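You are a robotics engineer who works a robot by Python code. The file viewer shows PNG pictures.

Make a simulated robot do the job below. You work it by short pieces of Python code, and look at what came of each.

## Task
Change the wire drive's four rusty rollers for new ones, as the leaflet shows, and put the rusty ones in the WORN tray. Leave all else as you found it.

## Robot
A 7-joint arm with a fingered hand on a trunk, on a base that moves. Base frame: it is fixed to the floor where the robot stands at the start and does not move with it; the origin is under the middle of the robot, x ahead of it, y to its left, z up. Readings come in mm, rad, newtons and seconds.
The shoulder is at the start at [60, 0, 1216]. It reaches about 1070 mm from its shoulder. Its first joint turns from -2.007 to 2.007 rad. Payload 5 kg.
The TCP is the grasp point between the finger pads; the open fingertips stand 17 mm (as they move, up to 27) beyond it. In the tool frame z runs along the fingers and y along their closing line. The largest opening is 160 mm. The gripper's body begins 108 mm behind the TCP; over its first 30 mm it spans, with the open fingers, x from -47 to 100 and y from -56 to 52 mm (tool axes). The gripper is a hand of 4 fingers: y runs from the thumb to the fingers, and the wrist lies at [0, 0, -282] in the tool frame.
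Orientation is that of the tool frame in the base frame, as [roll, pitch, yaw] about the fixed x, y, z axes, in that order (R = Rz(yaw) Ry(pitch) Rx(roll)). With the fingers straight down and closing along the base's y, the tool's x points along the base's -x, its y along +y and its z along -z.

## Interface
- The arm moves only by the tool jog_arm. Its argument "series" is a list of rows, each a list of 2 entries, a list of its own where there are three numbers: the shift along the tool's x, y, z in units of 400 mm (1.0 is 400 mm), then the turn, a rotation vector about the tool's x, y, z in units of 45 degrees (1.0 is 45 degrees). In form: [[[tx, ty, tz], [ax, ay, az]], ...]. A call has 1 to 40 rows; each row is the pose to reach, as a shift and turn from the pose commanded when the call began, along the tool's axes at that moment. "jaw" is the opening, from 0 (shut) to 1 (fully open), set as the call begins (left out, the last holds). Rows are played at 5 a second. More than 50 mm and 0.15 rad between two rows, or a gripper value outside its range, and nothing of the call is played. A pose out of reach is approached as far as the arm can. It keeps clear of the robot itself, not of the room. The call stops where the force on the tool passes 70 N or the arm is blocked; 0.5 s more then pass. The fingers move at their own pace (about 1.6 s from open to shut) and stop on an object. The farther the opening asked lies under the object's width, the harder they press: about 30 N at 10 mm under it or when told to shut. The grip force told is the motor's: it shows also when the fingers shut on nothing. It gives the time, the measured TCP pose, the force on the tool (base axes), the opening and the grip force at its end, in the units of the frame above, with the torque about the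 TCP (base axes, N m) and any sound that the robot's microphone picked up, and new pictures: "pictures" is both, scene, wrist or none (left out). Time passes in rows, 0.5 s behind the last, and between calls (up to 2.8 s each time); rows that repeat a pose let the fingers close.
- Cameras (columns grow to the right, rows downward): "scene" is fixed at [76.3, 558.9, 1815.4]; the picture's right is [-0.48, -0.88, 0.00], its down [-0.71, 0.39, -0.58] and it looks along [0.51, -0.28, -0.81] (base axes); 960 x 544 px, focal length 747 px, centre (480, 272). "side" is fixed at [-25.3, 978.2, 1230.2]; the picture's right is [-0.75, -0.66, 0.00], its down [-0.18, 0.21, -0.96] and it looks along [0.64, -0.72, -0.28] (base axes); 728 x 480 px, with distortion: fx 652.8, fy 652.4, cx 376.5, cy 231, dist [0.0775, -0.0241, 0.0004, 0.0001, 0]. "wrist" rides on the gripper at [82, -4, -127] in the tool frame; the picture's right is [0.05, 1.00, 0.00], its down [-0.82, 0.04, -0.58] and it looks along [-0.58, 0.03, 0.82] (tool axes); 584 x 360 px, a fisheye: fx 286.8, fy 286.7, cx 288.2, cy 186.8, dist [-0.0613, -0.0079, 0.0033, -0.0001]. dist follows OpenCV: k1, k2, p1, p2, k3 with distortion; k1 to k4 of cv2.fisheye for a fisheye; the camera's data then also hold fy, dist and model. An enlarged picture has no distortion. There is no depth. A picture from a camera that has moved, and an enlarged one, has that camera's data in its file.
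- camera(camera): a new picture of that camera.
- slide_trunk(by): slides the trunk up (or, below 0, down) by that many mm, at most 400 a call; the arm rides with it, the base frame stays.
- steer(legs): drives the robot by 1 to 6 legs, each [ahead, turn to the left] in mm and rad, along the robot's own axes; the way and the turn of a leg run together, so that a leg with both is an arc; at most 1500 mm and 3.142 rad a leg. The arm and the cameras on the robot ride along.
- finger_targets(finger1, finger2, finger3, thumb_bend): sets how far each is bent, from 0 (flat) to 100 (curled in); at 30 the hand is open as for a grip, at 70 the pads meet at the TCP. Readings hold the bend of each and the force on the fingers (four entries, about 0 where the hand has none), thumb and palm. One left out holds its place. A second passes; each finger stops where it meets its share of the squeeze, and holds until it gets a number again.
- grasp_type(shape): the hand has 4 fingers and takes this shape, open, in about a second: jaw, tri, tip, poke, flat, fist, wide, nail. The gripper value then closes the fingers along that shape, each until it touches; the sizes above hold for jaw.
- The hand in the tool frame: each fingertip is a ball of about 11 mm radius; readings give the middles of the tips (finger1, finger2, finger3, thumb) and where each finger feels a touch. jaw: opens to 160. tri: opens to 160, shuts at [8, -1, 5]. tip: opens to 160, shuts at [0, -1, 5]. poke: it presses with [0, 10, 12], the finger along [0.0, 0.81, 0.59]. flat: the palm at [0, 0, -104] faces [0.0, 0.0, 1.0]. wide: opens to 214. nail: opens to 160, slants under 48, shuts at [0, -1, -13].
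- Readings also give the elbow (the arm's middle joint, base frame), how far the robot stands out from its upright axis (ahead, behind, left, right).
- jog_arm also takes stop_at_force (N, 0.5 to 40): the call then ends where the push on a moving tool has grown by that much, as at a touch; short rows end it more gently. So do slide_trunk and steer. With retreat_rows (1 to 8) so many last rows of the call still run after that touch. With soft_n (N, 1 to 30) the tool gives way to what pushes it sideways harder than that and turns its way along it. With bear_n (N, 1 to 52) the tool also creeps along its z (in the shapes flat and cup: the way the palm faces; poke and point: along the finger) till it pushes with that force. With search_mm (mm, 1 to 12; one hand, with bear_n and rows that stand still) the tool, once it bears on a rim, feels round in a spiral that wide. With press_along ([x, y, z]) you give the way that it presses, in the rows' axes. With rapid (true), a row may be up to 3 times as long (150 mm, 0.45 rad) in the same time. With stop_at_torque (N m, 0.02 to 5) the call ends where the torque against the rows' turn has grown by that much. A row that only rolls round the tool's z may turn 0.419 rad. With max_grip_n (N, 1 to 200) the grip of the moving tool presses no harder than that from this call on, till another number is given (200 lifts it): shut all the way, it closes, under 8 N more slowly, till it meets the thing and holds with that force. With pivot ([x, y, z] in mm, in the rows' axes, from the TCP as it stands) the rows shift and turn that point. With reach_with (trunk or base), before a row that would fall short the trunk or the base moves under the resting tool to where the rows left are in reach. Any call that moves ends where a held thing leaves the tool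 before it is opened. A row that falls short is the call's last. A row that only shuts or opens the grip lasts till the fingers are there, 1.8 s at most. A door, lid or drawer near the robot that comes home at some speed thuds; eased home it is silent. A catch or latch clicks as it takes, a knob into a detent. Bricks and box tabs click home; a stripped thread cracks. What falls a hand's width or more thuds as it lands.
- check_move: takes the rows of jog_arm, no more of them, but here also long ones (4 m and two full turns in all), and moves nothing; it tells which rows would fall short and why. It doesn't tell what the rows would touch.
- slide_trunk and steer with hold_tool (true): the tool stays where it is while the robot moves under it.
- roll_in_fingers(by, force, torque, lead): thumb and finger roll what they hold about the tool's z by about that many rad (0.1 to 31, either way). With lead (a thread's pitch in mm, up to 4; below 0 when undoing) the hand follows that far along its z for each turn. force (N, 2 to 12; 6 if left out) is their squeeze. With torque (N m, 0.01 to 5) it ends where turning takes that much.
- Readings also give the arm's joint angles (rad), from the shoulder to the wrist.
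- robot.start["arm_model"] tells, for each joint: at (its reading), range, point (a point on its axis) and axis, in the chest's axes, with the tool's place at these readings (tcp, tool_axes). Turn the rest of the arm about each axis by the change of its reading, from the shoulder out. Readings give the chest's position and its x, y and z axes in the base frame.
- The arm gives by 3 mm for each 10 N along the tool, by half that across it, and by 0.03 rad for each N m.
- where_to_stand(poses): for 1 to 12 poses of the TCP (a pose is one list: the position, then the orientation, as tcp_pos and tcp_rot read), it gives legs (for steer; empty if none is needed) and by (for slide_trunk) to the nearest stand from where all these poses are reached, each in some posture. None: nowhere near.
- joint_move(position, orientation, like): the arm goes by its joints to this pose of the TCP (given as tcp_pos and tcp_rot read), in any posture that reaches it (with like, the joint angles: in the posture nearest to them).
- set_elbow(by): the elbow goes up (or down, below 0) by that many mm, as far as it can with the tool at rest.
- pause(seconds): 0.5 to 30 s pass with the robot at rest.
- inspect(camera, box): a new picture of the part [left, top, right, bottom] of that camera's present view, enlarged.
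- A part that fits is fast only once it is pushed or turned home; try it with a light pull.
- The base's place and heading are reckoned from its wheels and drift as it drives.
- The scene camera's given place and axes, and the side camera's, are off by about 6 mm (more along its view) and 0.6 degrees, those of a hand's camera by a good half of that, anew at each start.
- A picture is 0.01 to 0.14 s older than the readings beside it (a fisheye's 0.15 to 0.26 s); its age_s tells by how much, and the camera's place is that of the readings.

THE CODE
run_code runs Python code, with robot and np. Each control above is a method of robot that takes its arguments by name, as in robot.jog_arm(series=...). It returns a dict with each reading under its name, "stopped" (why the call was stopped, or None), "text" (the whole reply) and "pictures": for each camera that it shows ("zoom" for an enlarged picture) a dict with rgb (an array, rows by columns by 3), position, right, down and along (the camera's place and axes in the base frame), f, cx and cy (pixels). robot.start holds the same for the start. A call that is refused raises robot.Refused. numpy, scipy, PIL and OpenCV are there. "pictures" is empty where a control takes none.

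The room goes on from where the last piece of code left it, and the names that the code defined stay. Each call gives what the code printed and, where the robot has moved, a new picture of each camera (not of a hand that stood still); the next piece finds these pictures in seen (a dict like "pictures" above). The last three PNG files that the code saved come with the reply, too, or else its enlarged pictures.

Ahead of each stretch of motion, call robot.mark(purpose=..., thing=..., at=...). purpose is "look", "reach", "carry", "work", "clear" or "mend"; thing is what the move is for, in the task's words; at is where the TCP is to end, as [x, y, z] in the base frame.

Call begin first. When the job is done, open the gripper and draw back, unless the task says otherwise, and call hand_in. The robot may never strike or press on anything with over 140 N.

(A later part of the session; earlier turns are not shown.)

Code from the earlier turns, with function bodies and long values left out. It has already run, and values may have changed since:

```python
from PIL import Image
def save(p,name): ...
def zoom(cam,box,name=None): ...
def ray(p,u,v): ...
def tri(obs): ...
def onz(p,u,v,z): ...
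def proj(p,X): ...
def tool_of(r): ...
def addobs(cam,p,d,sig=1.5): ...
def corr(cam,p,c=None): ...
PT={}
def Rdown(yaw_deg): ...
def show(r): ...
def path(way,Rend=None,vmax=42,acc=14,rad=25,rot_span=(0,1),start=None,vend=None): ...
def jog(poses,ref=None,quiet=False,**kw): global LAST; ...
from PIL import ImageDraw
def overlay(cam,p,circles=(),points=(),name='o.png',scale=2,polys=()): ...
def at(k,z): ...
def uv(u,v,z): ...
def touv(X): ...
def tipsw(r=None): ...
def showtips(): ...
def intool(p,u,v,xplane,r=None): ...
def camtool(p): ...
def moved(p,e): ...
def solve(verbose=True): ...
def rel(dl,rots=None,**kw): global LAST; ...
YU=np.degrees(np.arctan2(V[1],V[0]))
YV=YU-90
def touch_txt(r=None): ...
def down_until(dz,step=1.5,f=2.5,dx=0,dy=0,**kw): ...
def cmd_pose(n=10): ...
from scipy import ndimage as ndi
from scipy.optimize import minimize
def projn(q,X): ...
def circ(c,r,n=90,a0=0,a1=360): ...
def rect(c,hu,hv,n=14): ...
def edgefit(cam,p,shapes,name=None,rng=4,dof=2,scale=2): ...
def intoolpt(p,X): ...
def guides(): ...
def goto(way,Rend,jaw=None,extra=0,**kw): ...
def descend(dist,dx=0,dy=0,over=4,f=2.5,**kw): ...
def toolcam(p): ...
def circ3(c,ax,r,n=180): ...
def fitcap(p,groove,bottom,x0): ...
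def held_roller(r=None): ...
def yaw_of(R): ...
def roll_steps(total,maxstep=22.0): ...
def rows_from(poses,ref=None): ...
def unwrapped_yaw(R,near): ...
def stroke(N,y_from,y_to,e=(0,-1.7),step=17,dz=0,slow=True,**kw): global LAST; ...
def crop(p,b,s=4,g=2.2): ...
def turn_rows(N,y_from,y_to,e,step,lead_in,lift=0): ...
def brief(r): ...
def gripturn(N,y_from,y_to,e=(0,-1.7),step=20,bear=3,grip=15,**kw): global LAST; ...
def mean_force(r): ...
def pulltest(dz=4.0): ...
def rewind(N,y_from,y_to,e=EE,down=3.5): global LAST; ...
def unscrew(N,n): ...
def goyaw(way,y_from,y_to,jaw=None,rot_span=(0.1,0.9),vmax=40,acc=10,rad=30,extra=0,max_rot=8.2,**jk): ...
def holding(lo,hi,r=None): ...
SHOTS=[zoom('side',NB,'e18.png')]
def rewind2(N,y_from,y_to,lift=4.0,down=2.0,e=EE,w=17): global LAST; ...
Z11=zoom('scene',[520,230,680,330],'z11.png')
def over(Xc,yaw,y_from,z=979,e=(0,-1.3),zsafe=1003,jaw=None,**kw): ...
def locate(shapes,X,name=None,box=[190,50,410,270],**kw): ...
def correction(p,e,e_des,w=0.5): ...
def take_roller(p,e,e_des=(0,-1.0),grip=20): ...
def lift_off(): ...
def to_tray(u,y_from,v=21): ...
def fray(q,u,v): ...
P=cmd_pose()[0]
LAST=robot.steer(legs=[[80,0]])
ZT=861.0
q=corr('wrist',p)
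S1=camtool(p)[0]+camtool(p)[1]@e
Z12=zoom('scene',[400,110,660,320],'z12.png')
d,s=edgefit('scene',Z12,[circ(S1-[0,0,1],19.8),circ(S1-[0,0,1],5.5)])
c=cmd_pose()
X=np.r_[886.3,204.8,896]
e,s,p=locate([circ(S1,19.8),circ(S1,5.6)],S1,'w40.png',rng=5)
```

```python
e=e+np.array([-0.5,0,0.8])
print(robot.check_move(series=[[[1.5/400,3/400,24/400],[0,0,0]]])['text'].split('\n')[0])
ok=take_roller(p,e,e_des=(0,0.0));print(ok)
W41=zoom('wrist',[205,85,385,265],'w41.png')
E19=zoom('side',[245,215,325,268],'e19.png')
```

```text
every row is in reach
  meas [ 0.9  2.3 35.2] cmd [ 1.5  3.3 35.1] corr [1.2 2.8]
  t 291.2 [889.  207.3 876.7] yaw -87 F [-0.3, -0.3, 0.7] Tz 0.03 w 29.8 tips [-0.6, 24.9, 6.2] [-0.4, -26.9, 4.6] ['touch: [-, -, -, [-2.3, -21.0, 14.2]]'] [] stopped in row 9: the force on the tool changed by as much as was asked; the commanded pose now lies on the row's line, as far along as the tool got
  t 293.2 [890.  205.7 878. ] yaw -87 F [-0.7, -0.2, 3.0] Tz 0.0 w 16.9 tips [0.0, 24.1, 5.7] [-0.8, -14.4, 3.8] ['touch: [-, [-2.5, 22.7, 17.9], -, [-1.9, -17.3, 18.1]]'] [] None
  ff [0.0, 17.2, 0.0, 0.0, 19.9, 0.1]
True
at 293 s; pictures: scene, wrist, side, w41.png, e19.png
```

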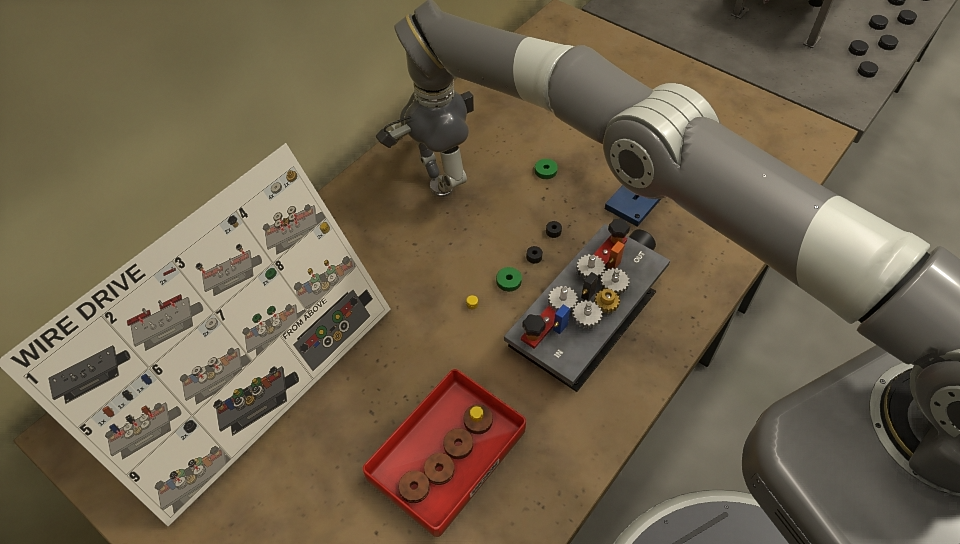

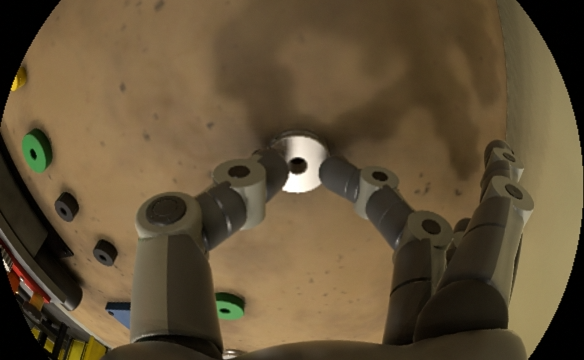

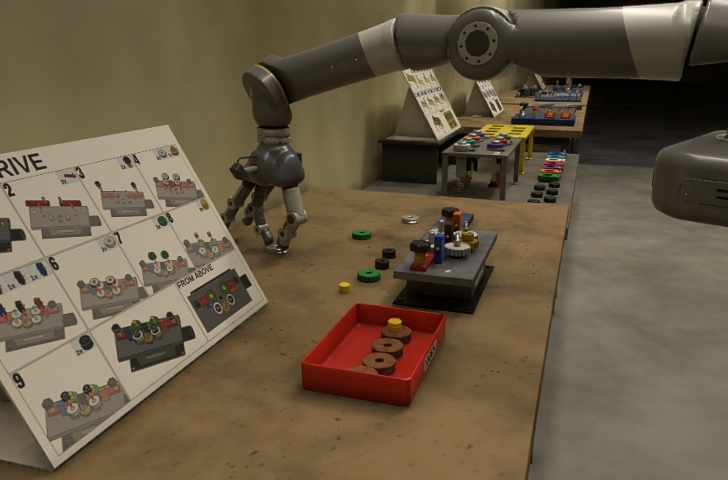

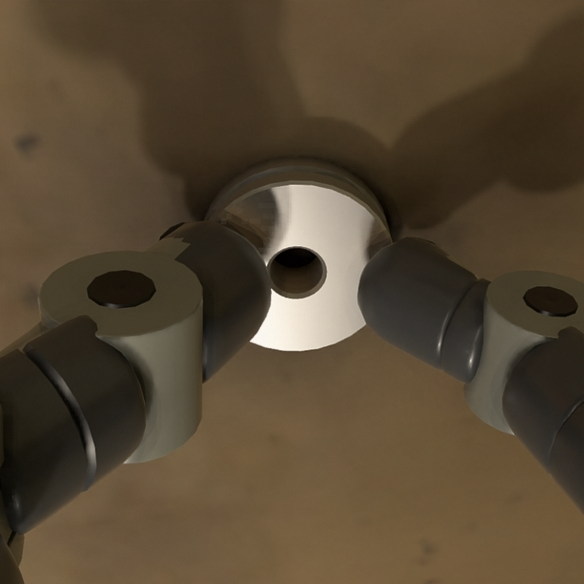

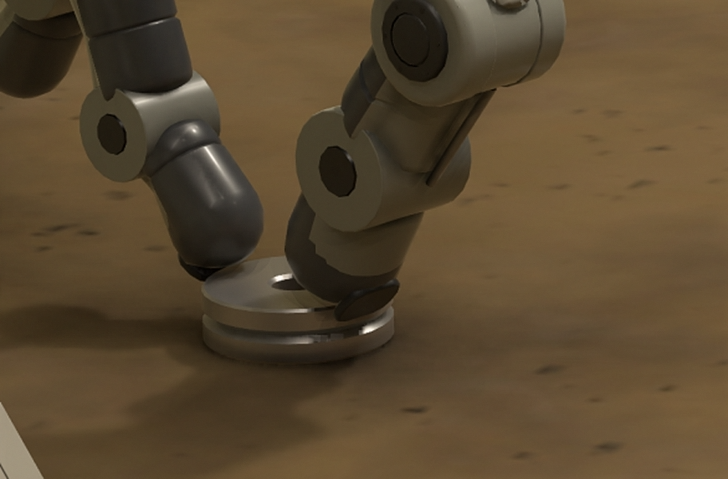

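```python
def inhand(shapes_tool,Xt,name=None,box=[205,85,385,265],dof=2,rng=4):
    """fit circles (z, r) of a held thing whose top centre is near Xt in the tool frame"""
    p=zoom('wrist',box);P,R=camtool(p);X=P+R@np.array(Xt,float)
    d,s=edgefit('wrist',p,[circ(X-[0,0,dz],r) for dz,r in shapes_tool],name=name,dof=dof,rng=rng);e=intoolpt(p,X+d);print('  in hand',e,'score %.2f'%s);return e
h=inhand([(0,19.8),(0,5.7)],[-1,2.5,17.3])
NIN=np.array([514.6,160.2])
robot.mark(purpose='carry',thing='new steel roller onto the IN drive shaft',at=list(np.r_[NIN,958]))
P=cmd_pose()[0];X=np.r_[NIN,987]-Rdown(YV-20)@np.array([h[0],h[1],0])
goyaw([P+[-4,-1,45],[680,175,1006],[X[0],X[1],1004],X],YV-20,YV-20,rad=40,vmax=38,acc=9,quiet=True);brief(LAST)
h=inhand([(0,19.8),(0,5.7)],h,name='h.png')
Z13=zoom('scene',[520,230,680,330]);Z14=zoom('side',[405,196,505,262],'z14.png')
W42=zoom('wrist',[170,20,420,290],'w42.png')
```

```text
in hand [-1.7  2.8 17.3] score 0.77
rows 16
  t 296.8 [512.7 161.7 986.3] yaw -87 F [-0.6, 0.9, -0.4] Tz -0.03 w 17.3 tips [0.0, 24.1, 5.7] [-0.8, -14.4, 3.8] ['touch: [-, [-2.9, 22.0, 17.9], -, [-2.0, -16.9, 19.5]]'] [] None
  in hand [-2.4  2.9 17.3] score 0.69
at 297 s; pictures: scene, wrist, side, h.png, z14.png, w42.png
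```

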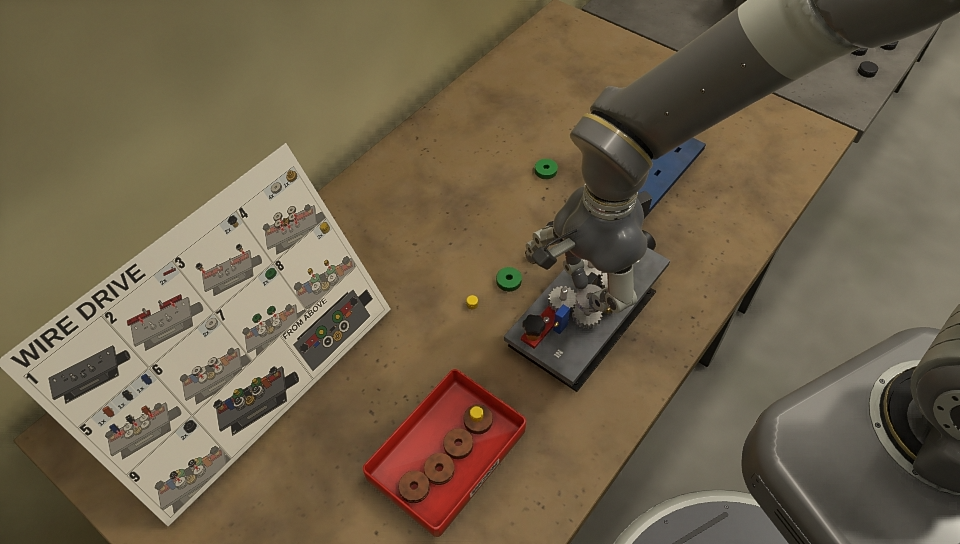

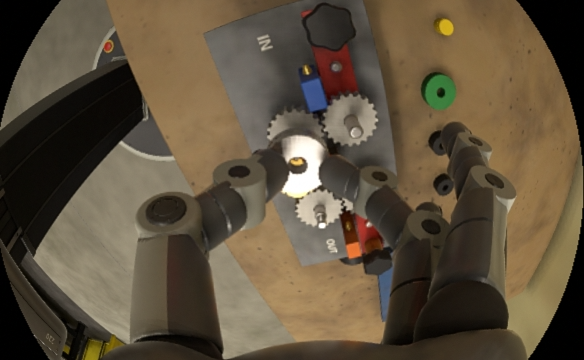

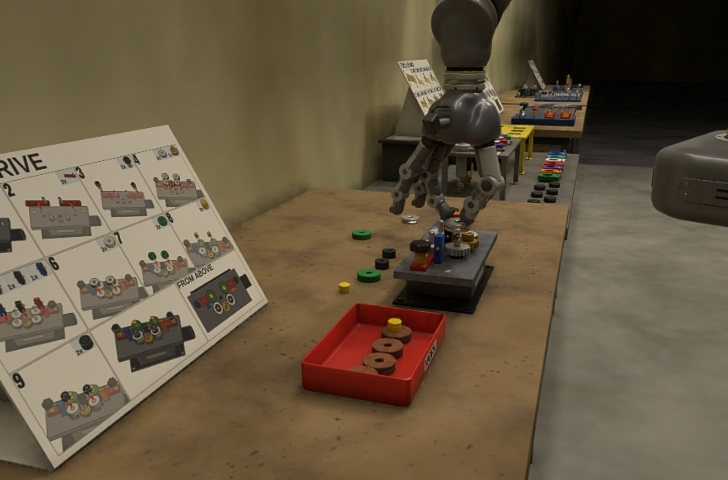

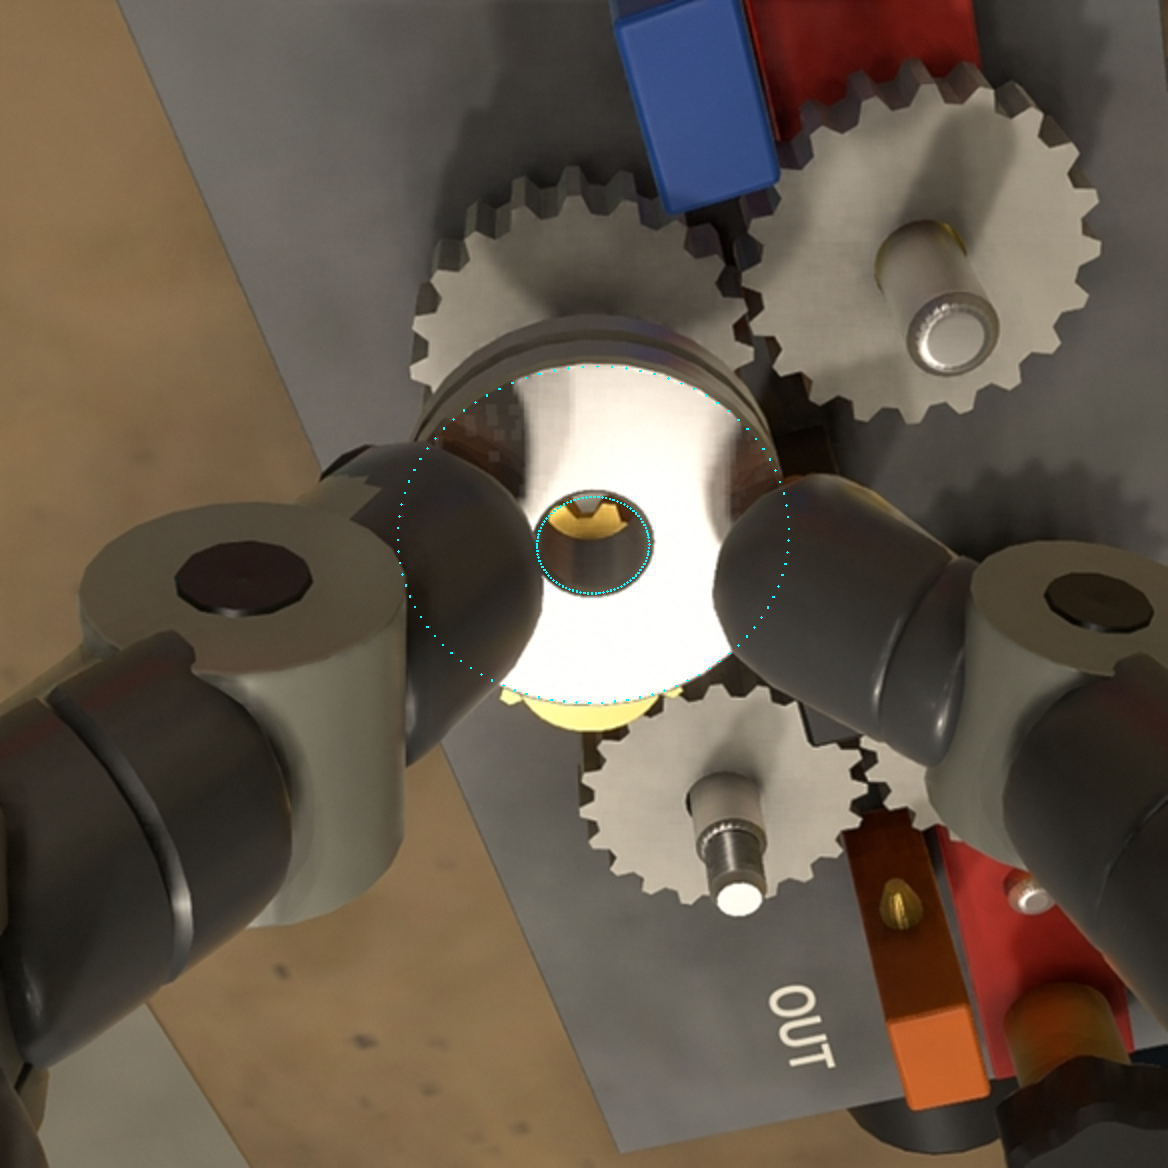

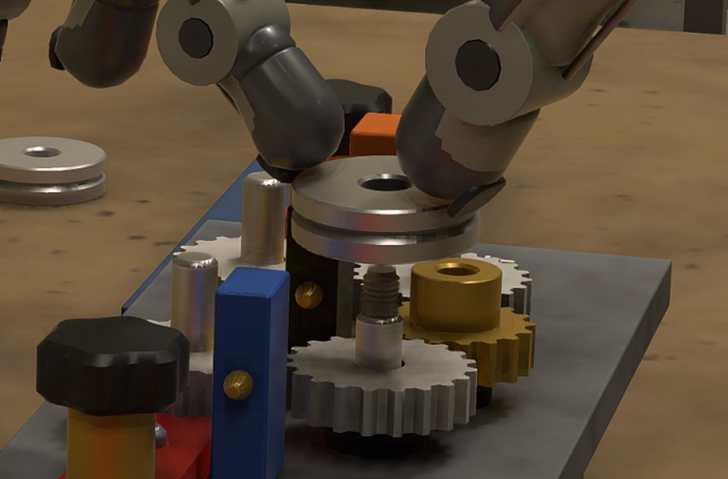

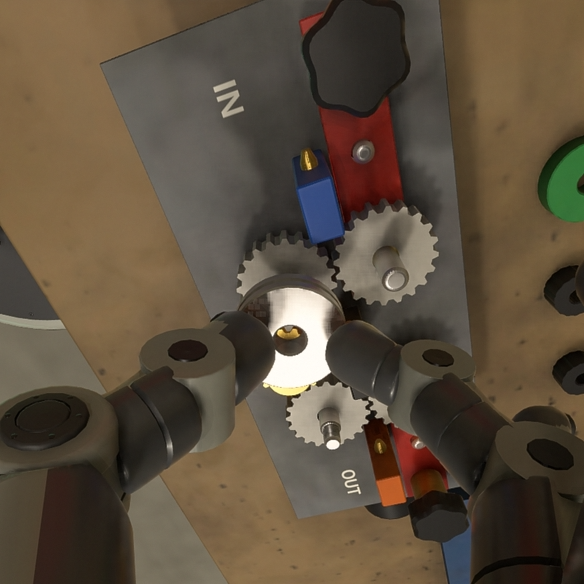

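```python
def multifit(views,mk,X0,name=None,rng=3):
    """joint edge fit of one object in several pictures; mk(X) gives shapes"""
    data=[]
    for cam,p in views:
        q=corr(cam,p);im=np.log(np.asarray(p['rgb']).astype(float)+12);sh=mk(np.zeros(3))
        X=np.concatenate([s[0] for s in sh]);N=np.concatenate([s[1] for s in sh])
        n2=projn(q,X0+X+0.2*np.cross(N,[0,0,1.]))-projn(q,X0+X);n2=np.stack([n2[:,1],-n2[:,0]],1);n2/=np.linalg.norm(n2,axis=1)[:,None]
        G={s:([ndi.gaussian_filter(im[...,c],s,order=(0,1)) for c in range(3)],[ndi.gaussian_filter(im[...,c],s,order=(1,0)) for c in range(3)]) for s in(2.0,1.2)}
        data.append((q,X,n2,G))
    def sc(x,s):
        t=0
        for q,X,n2,G in data:
            u=projn(q,X+x);co=[u[:,1],u[:,0]];gx,gy=G[s]
            g=sum((ndi.map_coordinates(gx[c],co,order=1)*n2[:,0]+ndi.map_coordinates(gy[c],co,order=1)*n2[:,1])**2 for c in range(3))
            t+=np.mean(np.tanh(np.sqrt(g)*s/0.15))
        return t/len(data)
    g=np.arange(-rng,rng+.01,0.75)
    x=X0+np.array(max(((sc(X0+[a,b,c],2.0),a,b,c) for a in g for b in g for c in g))[1:])
    for s in(2.0,1.2):
        r=minimize(lambda y:-sc(y,s),x,method='Nelder-Mead',options=dict(initial_simplex=np.vstack([x,x+0.4*np.eye(3)]),xatol=.02,fatol=1e-5));x=r.x
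    if name:
        ims=[]
        for (cam,p),(q,X,_,_) in zip(views,data):
            u0=projn(q,x).astype(int);I=Image.fromarray(np.asarray(p['rgb'])).crop((u0[0]-150,u0[1]-130,u0[0]+150,u0[1]+190)).resize((600,640),Image.BICUBIC);d=ImageDraw.Draw(I)
            for u,v in (projn(q,X+x)-u0+[150,130]+.5)*2-.5: d.ellipse([u-.8,v-.8,u+.8,v+.8],fill=(0,255,255))
            ims.append(np.asarray(I))
        Image.fromarray(np.hstack(ims)).save(name)
    return x,-r.fun
z11=corr('scene',Z11);e18=corr('side',SHOTS[0])
STUD={}
for k,a,b in(('nutIN',(418,403),(309,314)),('capIN',(286,322),(123,302)),('capOUT',(437,149),(192,222))):
    X,res=tri([(z11,*a),(e18,*b)]);print(k,X,res,PT[k]);STUD[k]=X
print('nutOUT',onz(z11,571,222,STUD['nutIN'][2]),PT['nutOUT'])
rollershape=lambda X:[circ(X,19.7),circ(X,5.8,60)]
X,s=multifit([('scene',Z13),('side',Z14)],rollershape,at('nutIN',968.5),'m.png');print(X,s,X-PT['nutIN'])
```

```text
nutIN [514.3 160.2 949.2] [0.2 0.2] [514.1 160.2 955.2]
capIN [552.3 175.7 947.8] [0.3 0.3] [551.6 176.6 954. ]
capOUT [580.7 110.5 947.7] [0.2 0.2] [580.  110.1 953.9]
nutOUT [543.1  93.8 949.2] [542.5  93.9 955.2]
[514.7 159.6 968. ] 0.5743652803876474 [ 0.6 -0.6 12.8]
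at 297 s; pictures: m.png
```

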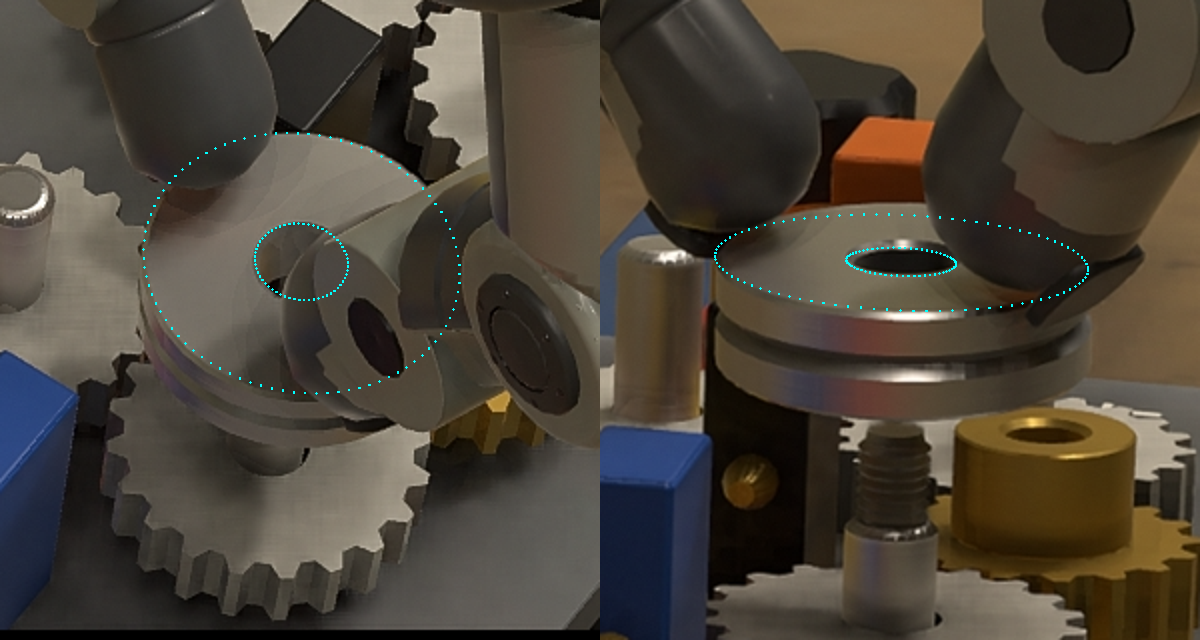

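```python
def insert(dist,dx=0,dy=0,f=5,over=3,step=2.5):
    n=int(np.ceil((dist+over)/step))
    r=rel([[dx*min(1,(i+1)/2),dy*min(1,(i+1)/2),(dist+over)*(i+1)/n] for i in range(n)],stop_at_force=f,quiet=True);brief(r);return r
r=insert(28)
Z15=zoom('side',[405,196,505,262],'z15.png')
```

```text
t 300.0 [511.3 162.5 958.5] yaw -87 F [0.8, 0.0, 1.5] Tz -0.02 w 17.3 tips [0.0, 24.1, 5.7] [-0.8, -14.4, 3.8] ['touch: [-, [-2.3, 23.0, 17.9], -, [-1.7, -16.7, 18.3]]'] [] stopped in row 13: the force on the tool changed by as much as was asked; the commanded pose now lies on the row's line, as far along as the tool got
at 300 s; pictures: scene, wrist, side, z15.png
```

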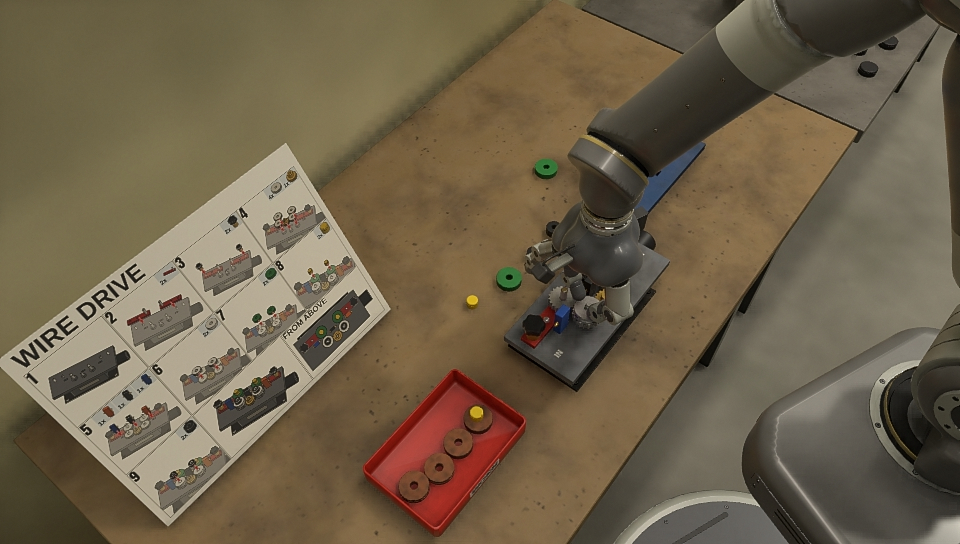

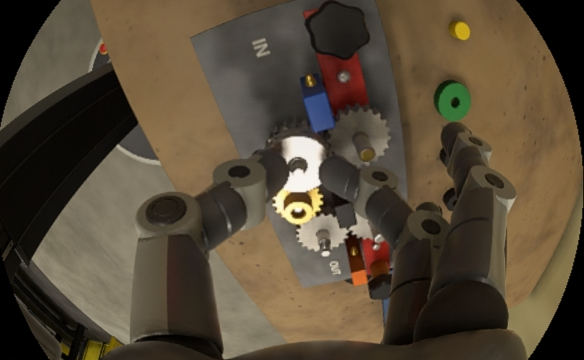

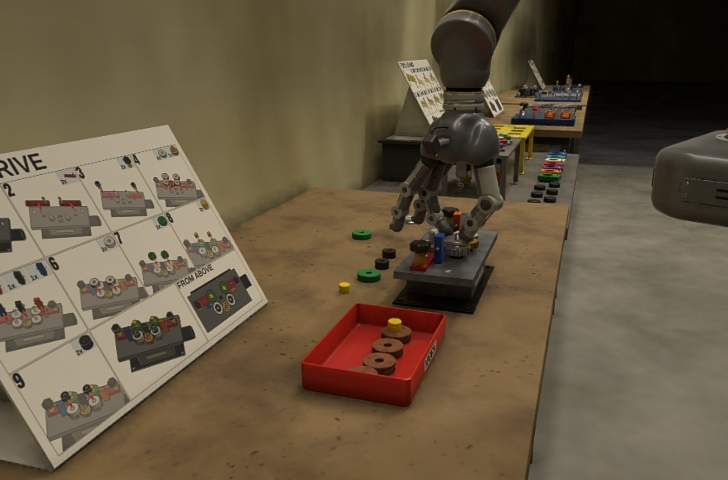

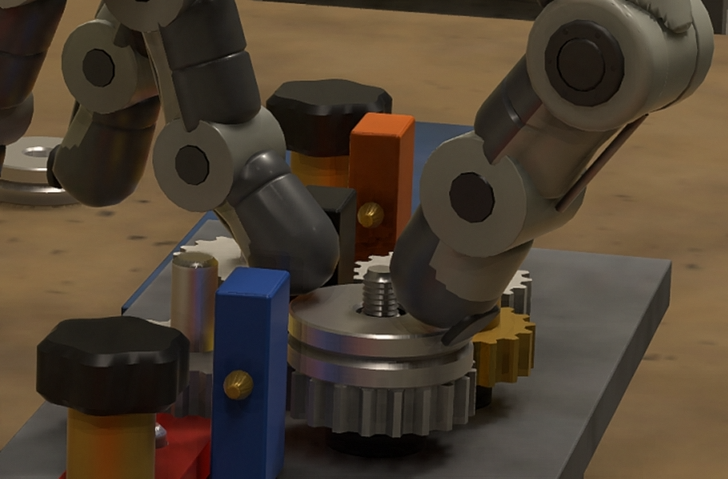

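```python
robot.mark(purpose='clear',thing='new steel roller on the IN drive shaft',at=list(np.r_[NIN,1000]))
rel([[0,0.5,-0.3],[0,1,-1],[0,1.5,-2],[0,1.5,-4]],jaw=29/160,quiet=True);brief(LAST)
robot.mark(purpose='reach',thing='second new steel roller',at=list(at('S2',877)))
S2=at('S2',ZT)+[2,0.5,0]
P=cmd_pose()[0];X=np.r_[S2[:2],897]
goyaw([[P[0],P[1],1005],[730,-20,1000],X+[0,0,45],X],YV-20,YV+20,rad=40,rot_span=(0.2,0.8),quiet=True);brief(LAST)
e,s,p=locate([circ(S2,19.8),circ(S2,5.6)],S2,'w43.png',rng=6)
```

```text
t 301.7 [513.4 162.9 961.4] yaw -87 F [-0.2, 0.1, 1.5] Tz 0.01 w 30.3 tips [0.1, 25.7, 6.7] [-0.5, -26.8, 3.5] [] [] None
rows 18
  t 305.8 [ 843.  -139.2  896.2] yaw -47 F [-0.9, 0.4, -0.8] Tz 0.01 w 30.5 tips [0.1, 25.7, 6.7] [-0.5, -26.8, 3.5] [] [] None
  d [-0.4  0.3  0. ] score 0.85 in tool [ 1.7 -0.8 35.4] world [ 841.3 -138.4  861. ]
at 306 s; pictures: scene, wrist, side, w43.png
```

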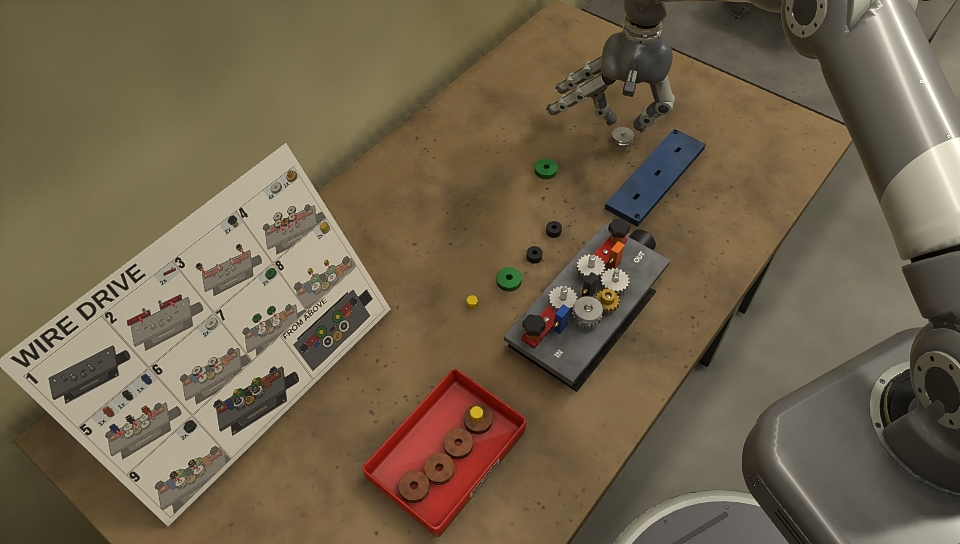

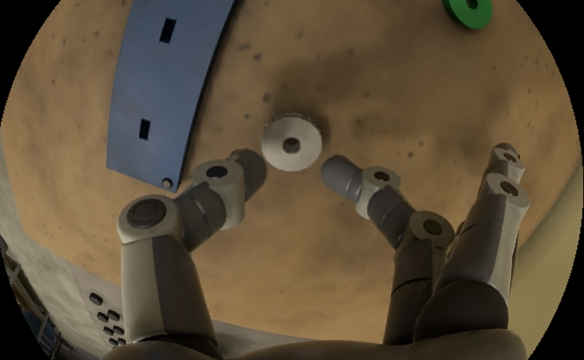

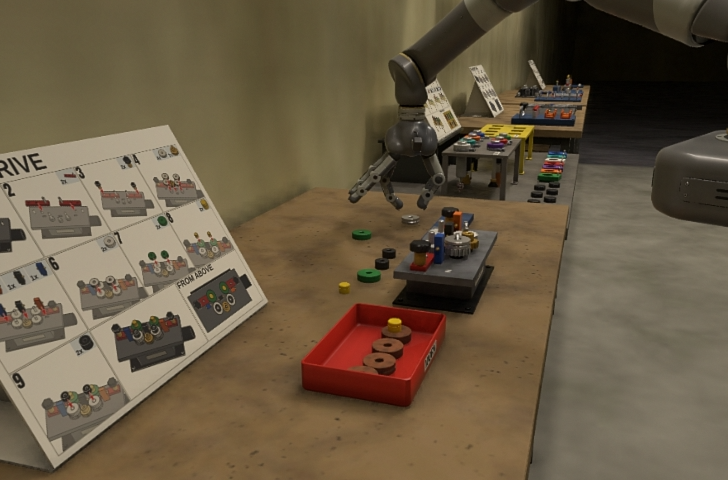

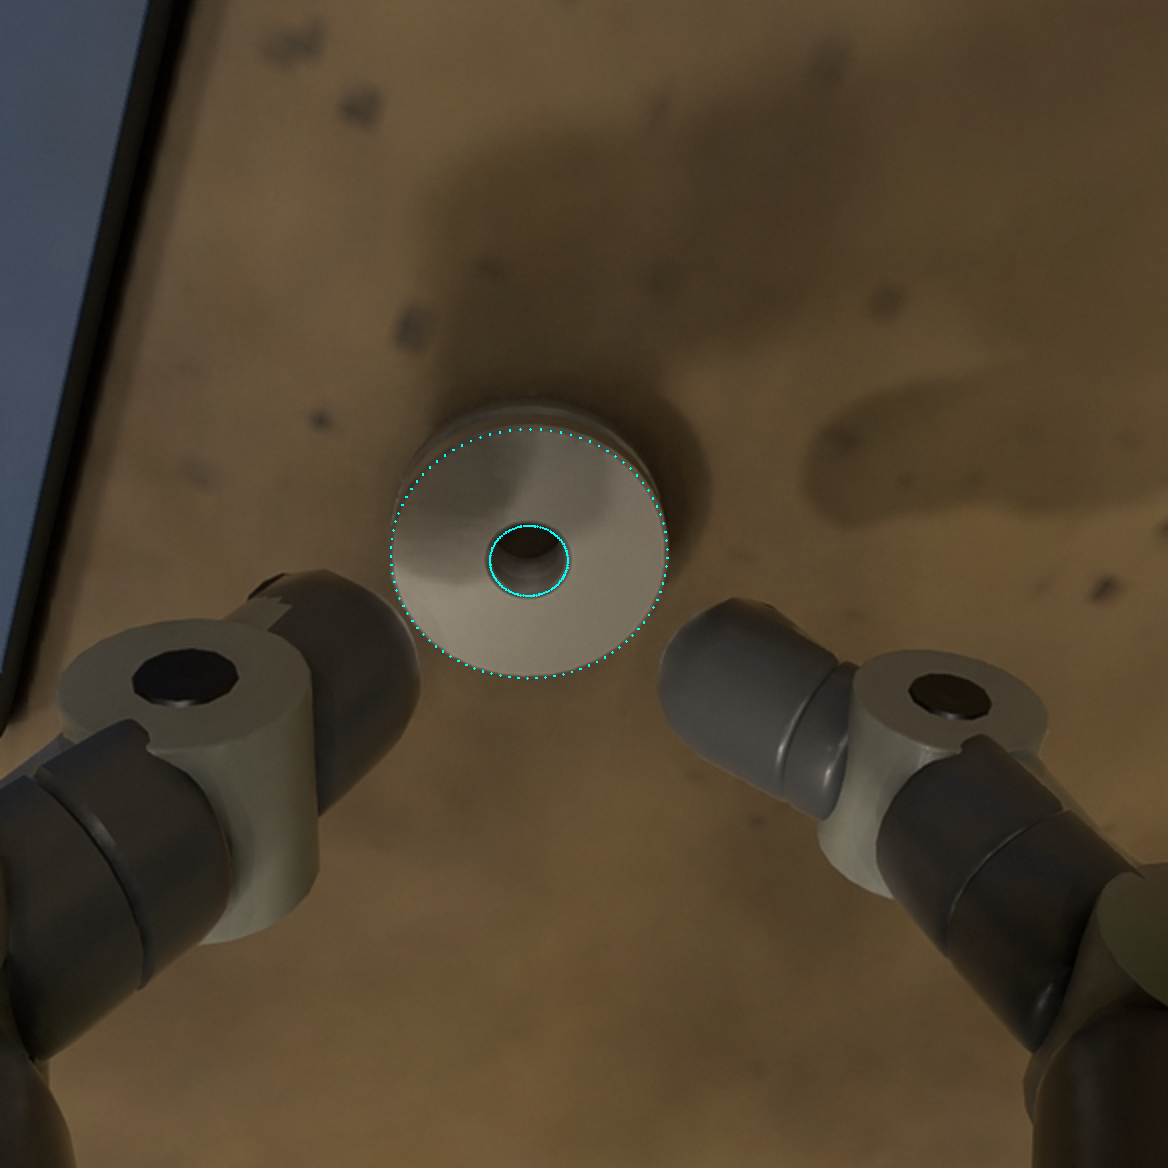

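```python
e=e+np.array([-0.4,0,0.6])
ok=take_roller(p,e,e_des=(0,-0.5));print(ok)
assert ok
h=inhand([(0,19.8),(0,5.7)],[0,0,17.3])
NOUT=np.array([543.0,93.9])
robot.mark(purpose='carry',thing='new steel roller onto the OUT drive shaft',at=list(np.r_[NOUT,958]))
P=cmd_pose()[0];X=np.r_[NOUT,987]-Rdown(YV+20)@np.array([h[0],h[1],0])
goyaw([P+[0,0,50],[700,-30,1006],[X[0],X[1],1004],X],YV+20,YV+20,rad=40,vmax=38,acc=9,quiet=True);brief(LAST)
h=inhand([(0,19.8),(0,5.7)],h)
Z13=zoom('scene',[540,220,700,320]);Z14=zoom('side',[415,190,515,256],'z14.png')
Xr,s=multifit([('scene',Z13),('side',Z14)],rollershape,at('nutOUT',969),'m.png');print(Xr,s,Xr[:2]-NOUT,'cmd-meas',cmd_pose()[0]-tool_of(LAST)[0])
```

```text
meas [ 1.3 -0.8 36. ] cmd [ 0.3 -0.4 36.8] corr [ 0.8 -0.1]
  t 308.2 [ 841.  -138.4  876.1] yaw -47 F [0.4, 0.0, 1.4] Tz -0.01 w 28.9 tips [0.1, 25.7, 6.7] [-0.5, -26.8, 3.5] ['touch: [-, -, -, [0.8, -20.6, 13.8]]'] [] stopped in row 10: the force on the tool changed by as much as was asked; the commanded pose now lies on the row's line, as far along as the tool got
  t 309.7 [ 842.1 -137.9  876.5] yaw -47 F [1.6, 0.0, 4.1] Tz -0.01 w 22.8 tips [-0.3, 19.1, 4.8] [-0.2, -21.1, 2.7] ['touch: [-, [0.3, 16.8, 16.5], -, [0.3, -22.0, 17.2]]'] [] None
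  ff [0.1, 7.8, 0.0, 0.0, 7.7, 0.0]
True
  in hand [ 1.  -2.7 17.3] score 0.65
rows 17
  t 313.6 [545.8  95.4 987.3] yaw -47 F [0.3, 0.2, -1.6] Tz 0.0 w 21.4 tips [-0.3, 19.1, 4.8] [-0.2, -21.1, 2.7] ['touch: [-, [2.3, 16.2, 17.0], -, [0.3, -22.7, 17.8]]'] [] None
  in hand [ 0.6 -3.8 17.3] score 0.63
[541.3  93.5 969.2] 0.6624469029238813 [-1.7 -0.4] cmd-meas [-0.  -0.1 -0.6]
at 314 s; pictures: scene, wrist, side, z14.png, m.png
```

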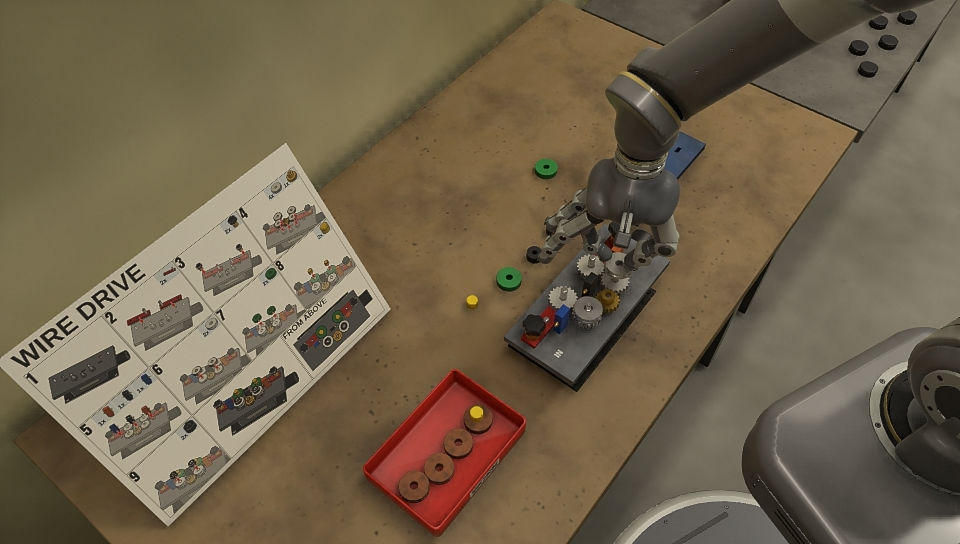

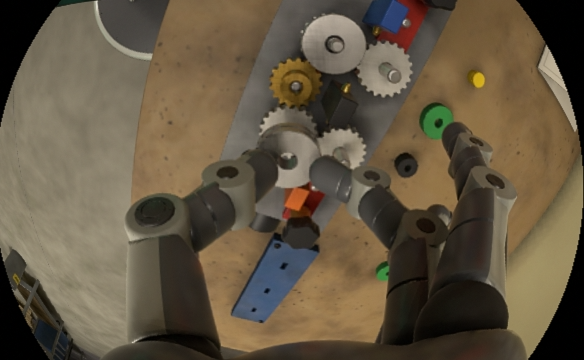

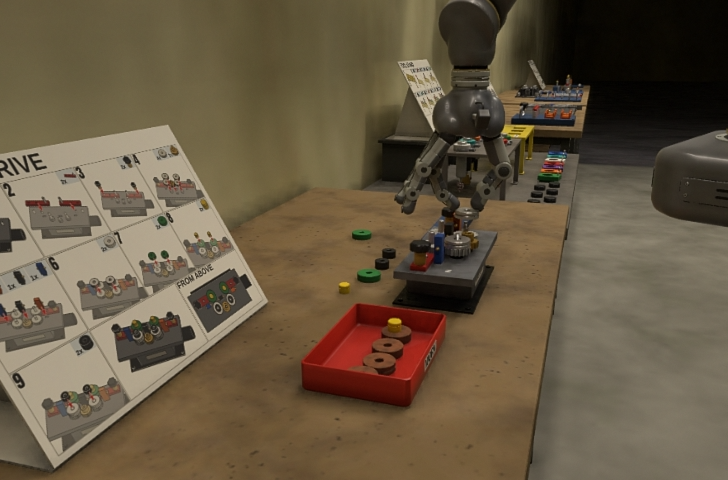

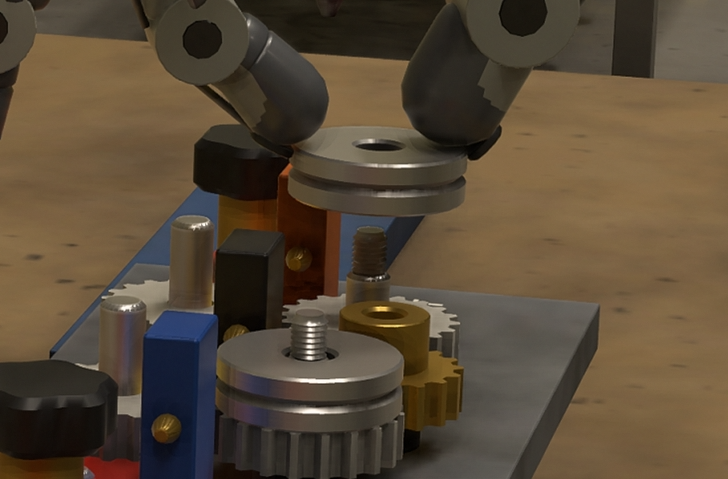

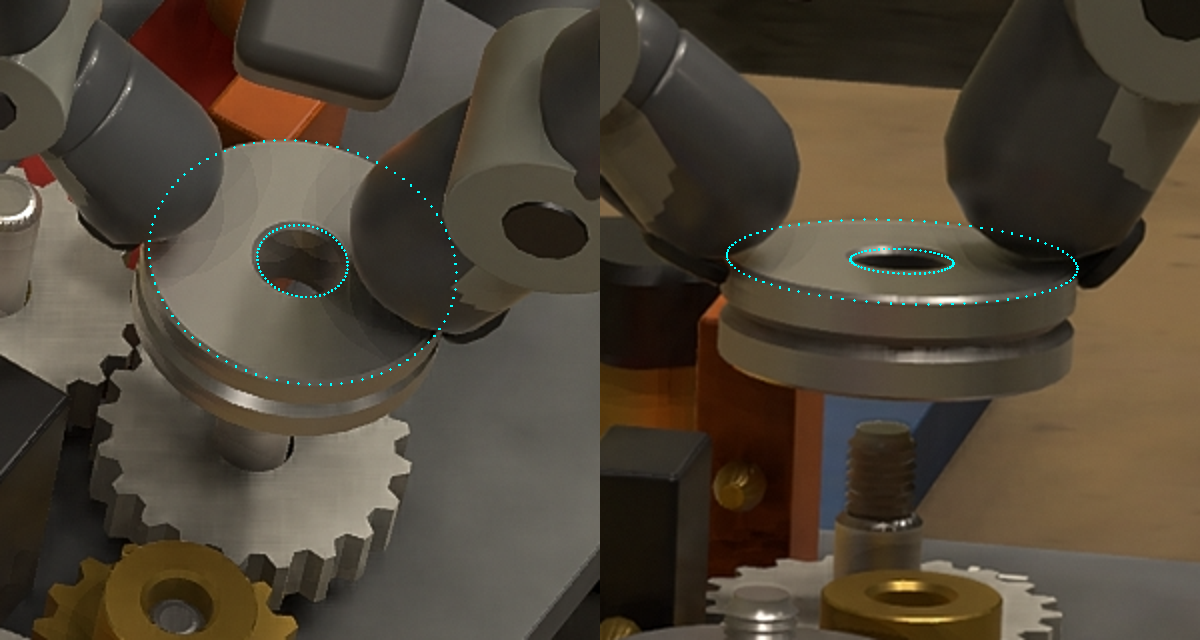

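```python
dd=tool_of(LAST)[1].T@np.array([1.7,0.4,0])
r=insert(28.5,dx=dd[0],dy=dd[1])
Z15=zoom('side',[415,190,515,256],'z15.png')
```

```text
t 316.2 [548.3  95.4 966.5] yaw -47 F [-1.0, -0.7, -1.4] Tz 0.01 w 21.2 tips [0.4, 17.7, 4.6] [-0.2, -21.1, 2.7] ['touch: [-, [1.7, 16.3, 16.8], -, [-0.1, -23.8, 17.7]]'] [] stopped in row 11: the force on the tool changed by as much as was asked; the commanded pose now lies on the row's line, as far along as the tool got
at 316 s; pictures: scene, wrist, side, z15.png
```

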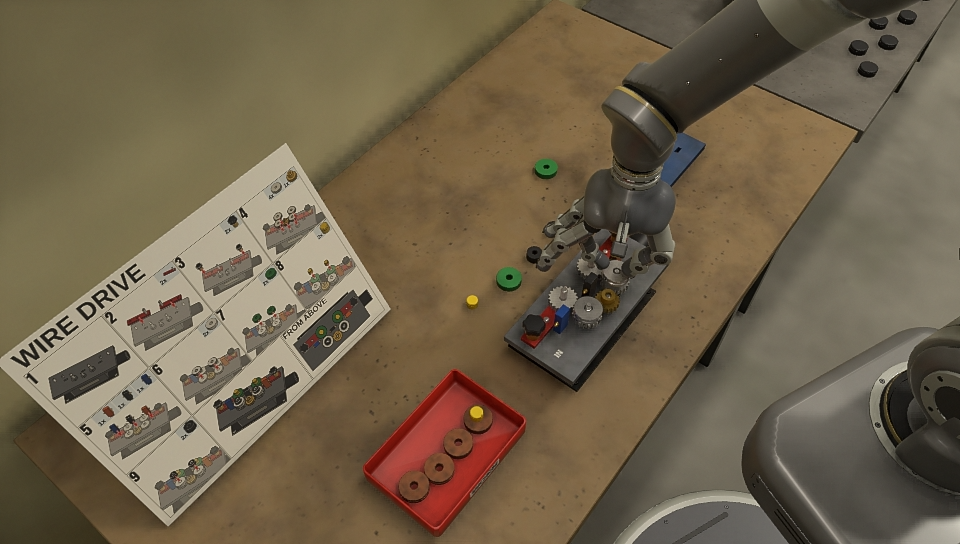

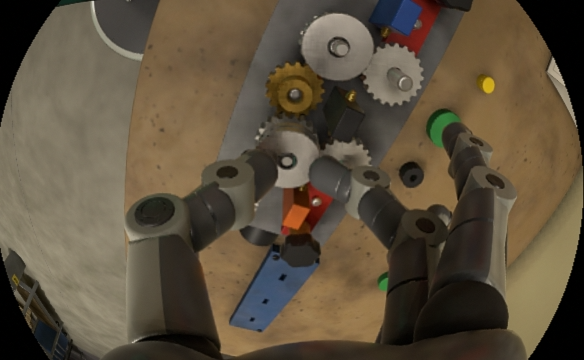

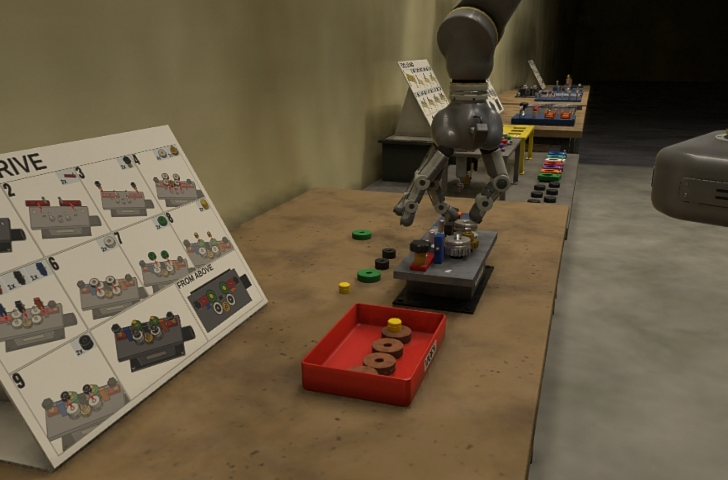

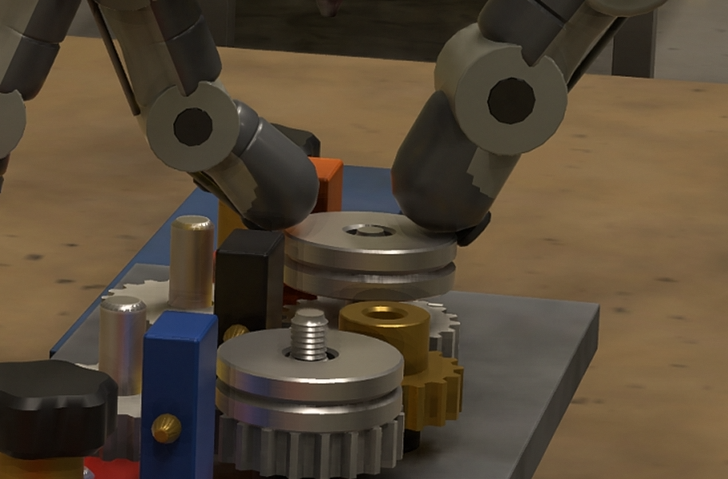

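```python
dd=tool_of(LAST)[1].T@np.array([-0.8,-0.2,0])
r=insert(9,dx=dd[0],dy=dd[1],f=6,step=2)
Z15=zoom('side',[415,190,515,256],'z15.png')
```

```text
t 318.2 [546.9  96.6 957.7] yaw -47 F [-0.7, 0.2, 2.3] Tz 0.01 w 21.2 tips [0.4, 17.7, 4.6] [-0.2, -21.1, 2.7] ['touch: [-, [1.6, 16.4, 17.2], -, [-0.1, -23.5, 18.1]]'] [] stopped in row 6: the force on the tool changed by as much as was asked; the commanded pose now lies on the row's line, as far along as the tool got
at 318 s; pictures: scene, wrist, side, z15.png
```

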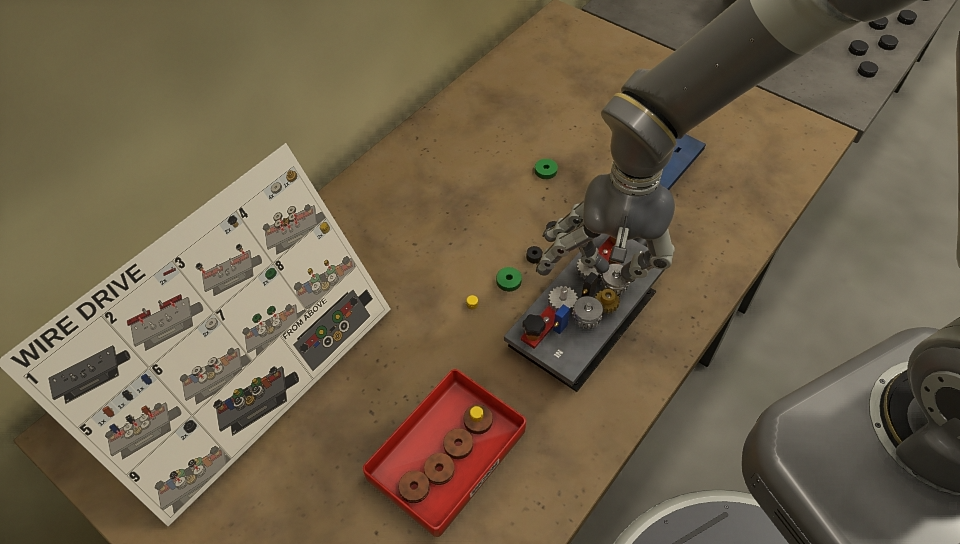

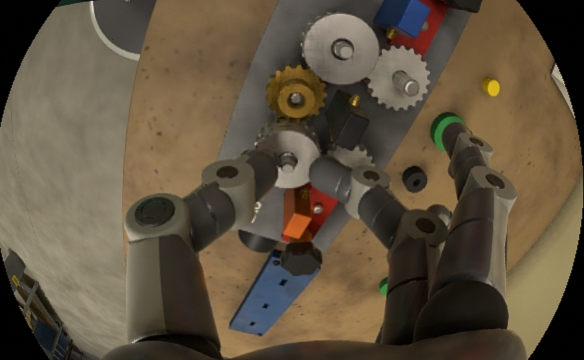

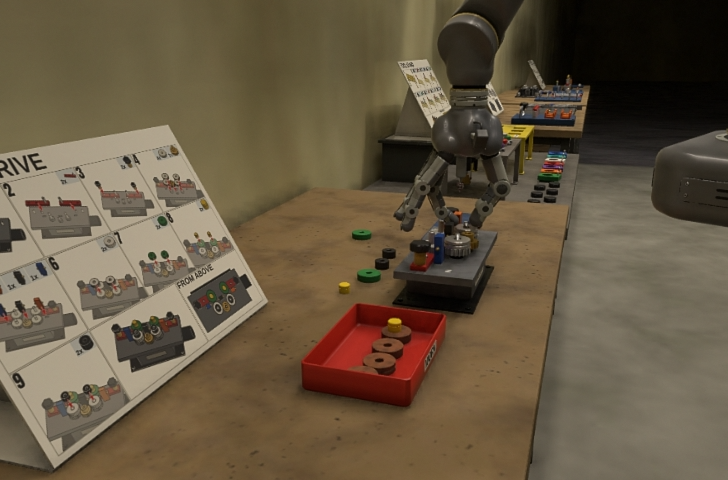

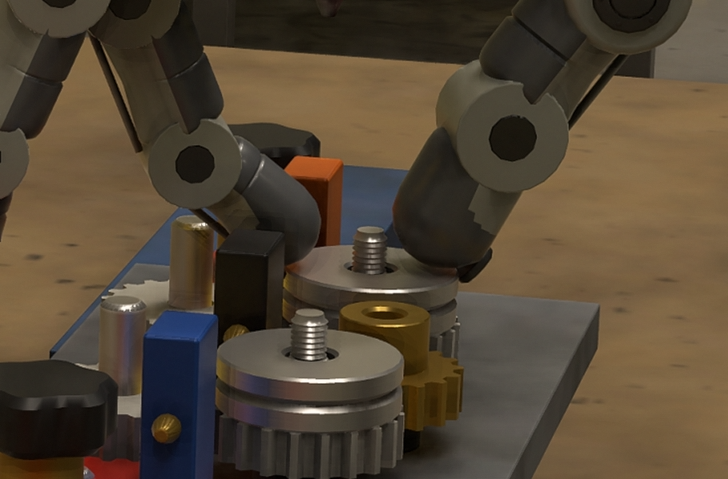

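```python
robot.mark(purpose='clear',thing='new steel roller on the OUT drive shaft',at=list(np.r_[NOUT,1000]))
rel([[0,-0.5,-0.3],[0,-1,-1],[0,-1.5,-2],[0,-1.5,-4]],jaw=28/160,quiet=True);brief(LAST)
YF=YU-180
robot.mark(purpose='reach',thing='new green roller',at=list(at('G2',877)))
G2=at('G2',ZT)+[1.5,0.5,0]
P=cmd_pose()[0];X=np.r_[G2[:2],897]
goyaw([[P[0],P[1],1005],[740,50,1000],X+[0,0,45],X],YV+20,YF,rad=40,rot_span=(0.1,0.85),quiet=True);brief(LAST)
e,s,p=locate([circ(G2,19.8),circ(G2,5.6)],G2,'w44.png',rng=6)
```

```text
t 319.8 [544.3  94.9 960.8] yaw -47 F [0.4, 0.5, -0.4] Tz -0.01 w 27.7 tips [-0.7, 25.2, 6.7] [-0.1, -26.3, 3.2] [] [] None
rows 20
  t 324.2 [838.1  24.8 895.8] yaw -157 F [0.7, -0.4, -0.3] Tz 0.01 w 27.7 tips [-0.7, 25.2, 6.7] [-0.1, -26.3, 3.2] [] [] None
  d [ 1.4 -0.2  0. ] score 0.86 in tool [ 1.2 -0.3 34.4] world [840.2  25.5 861. ]
at 324 s; pictures: scene, wrist, side, w44.png
```

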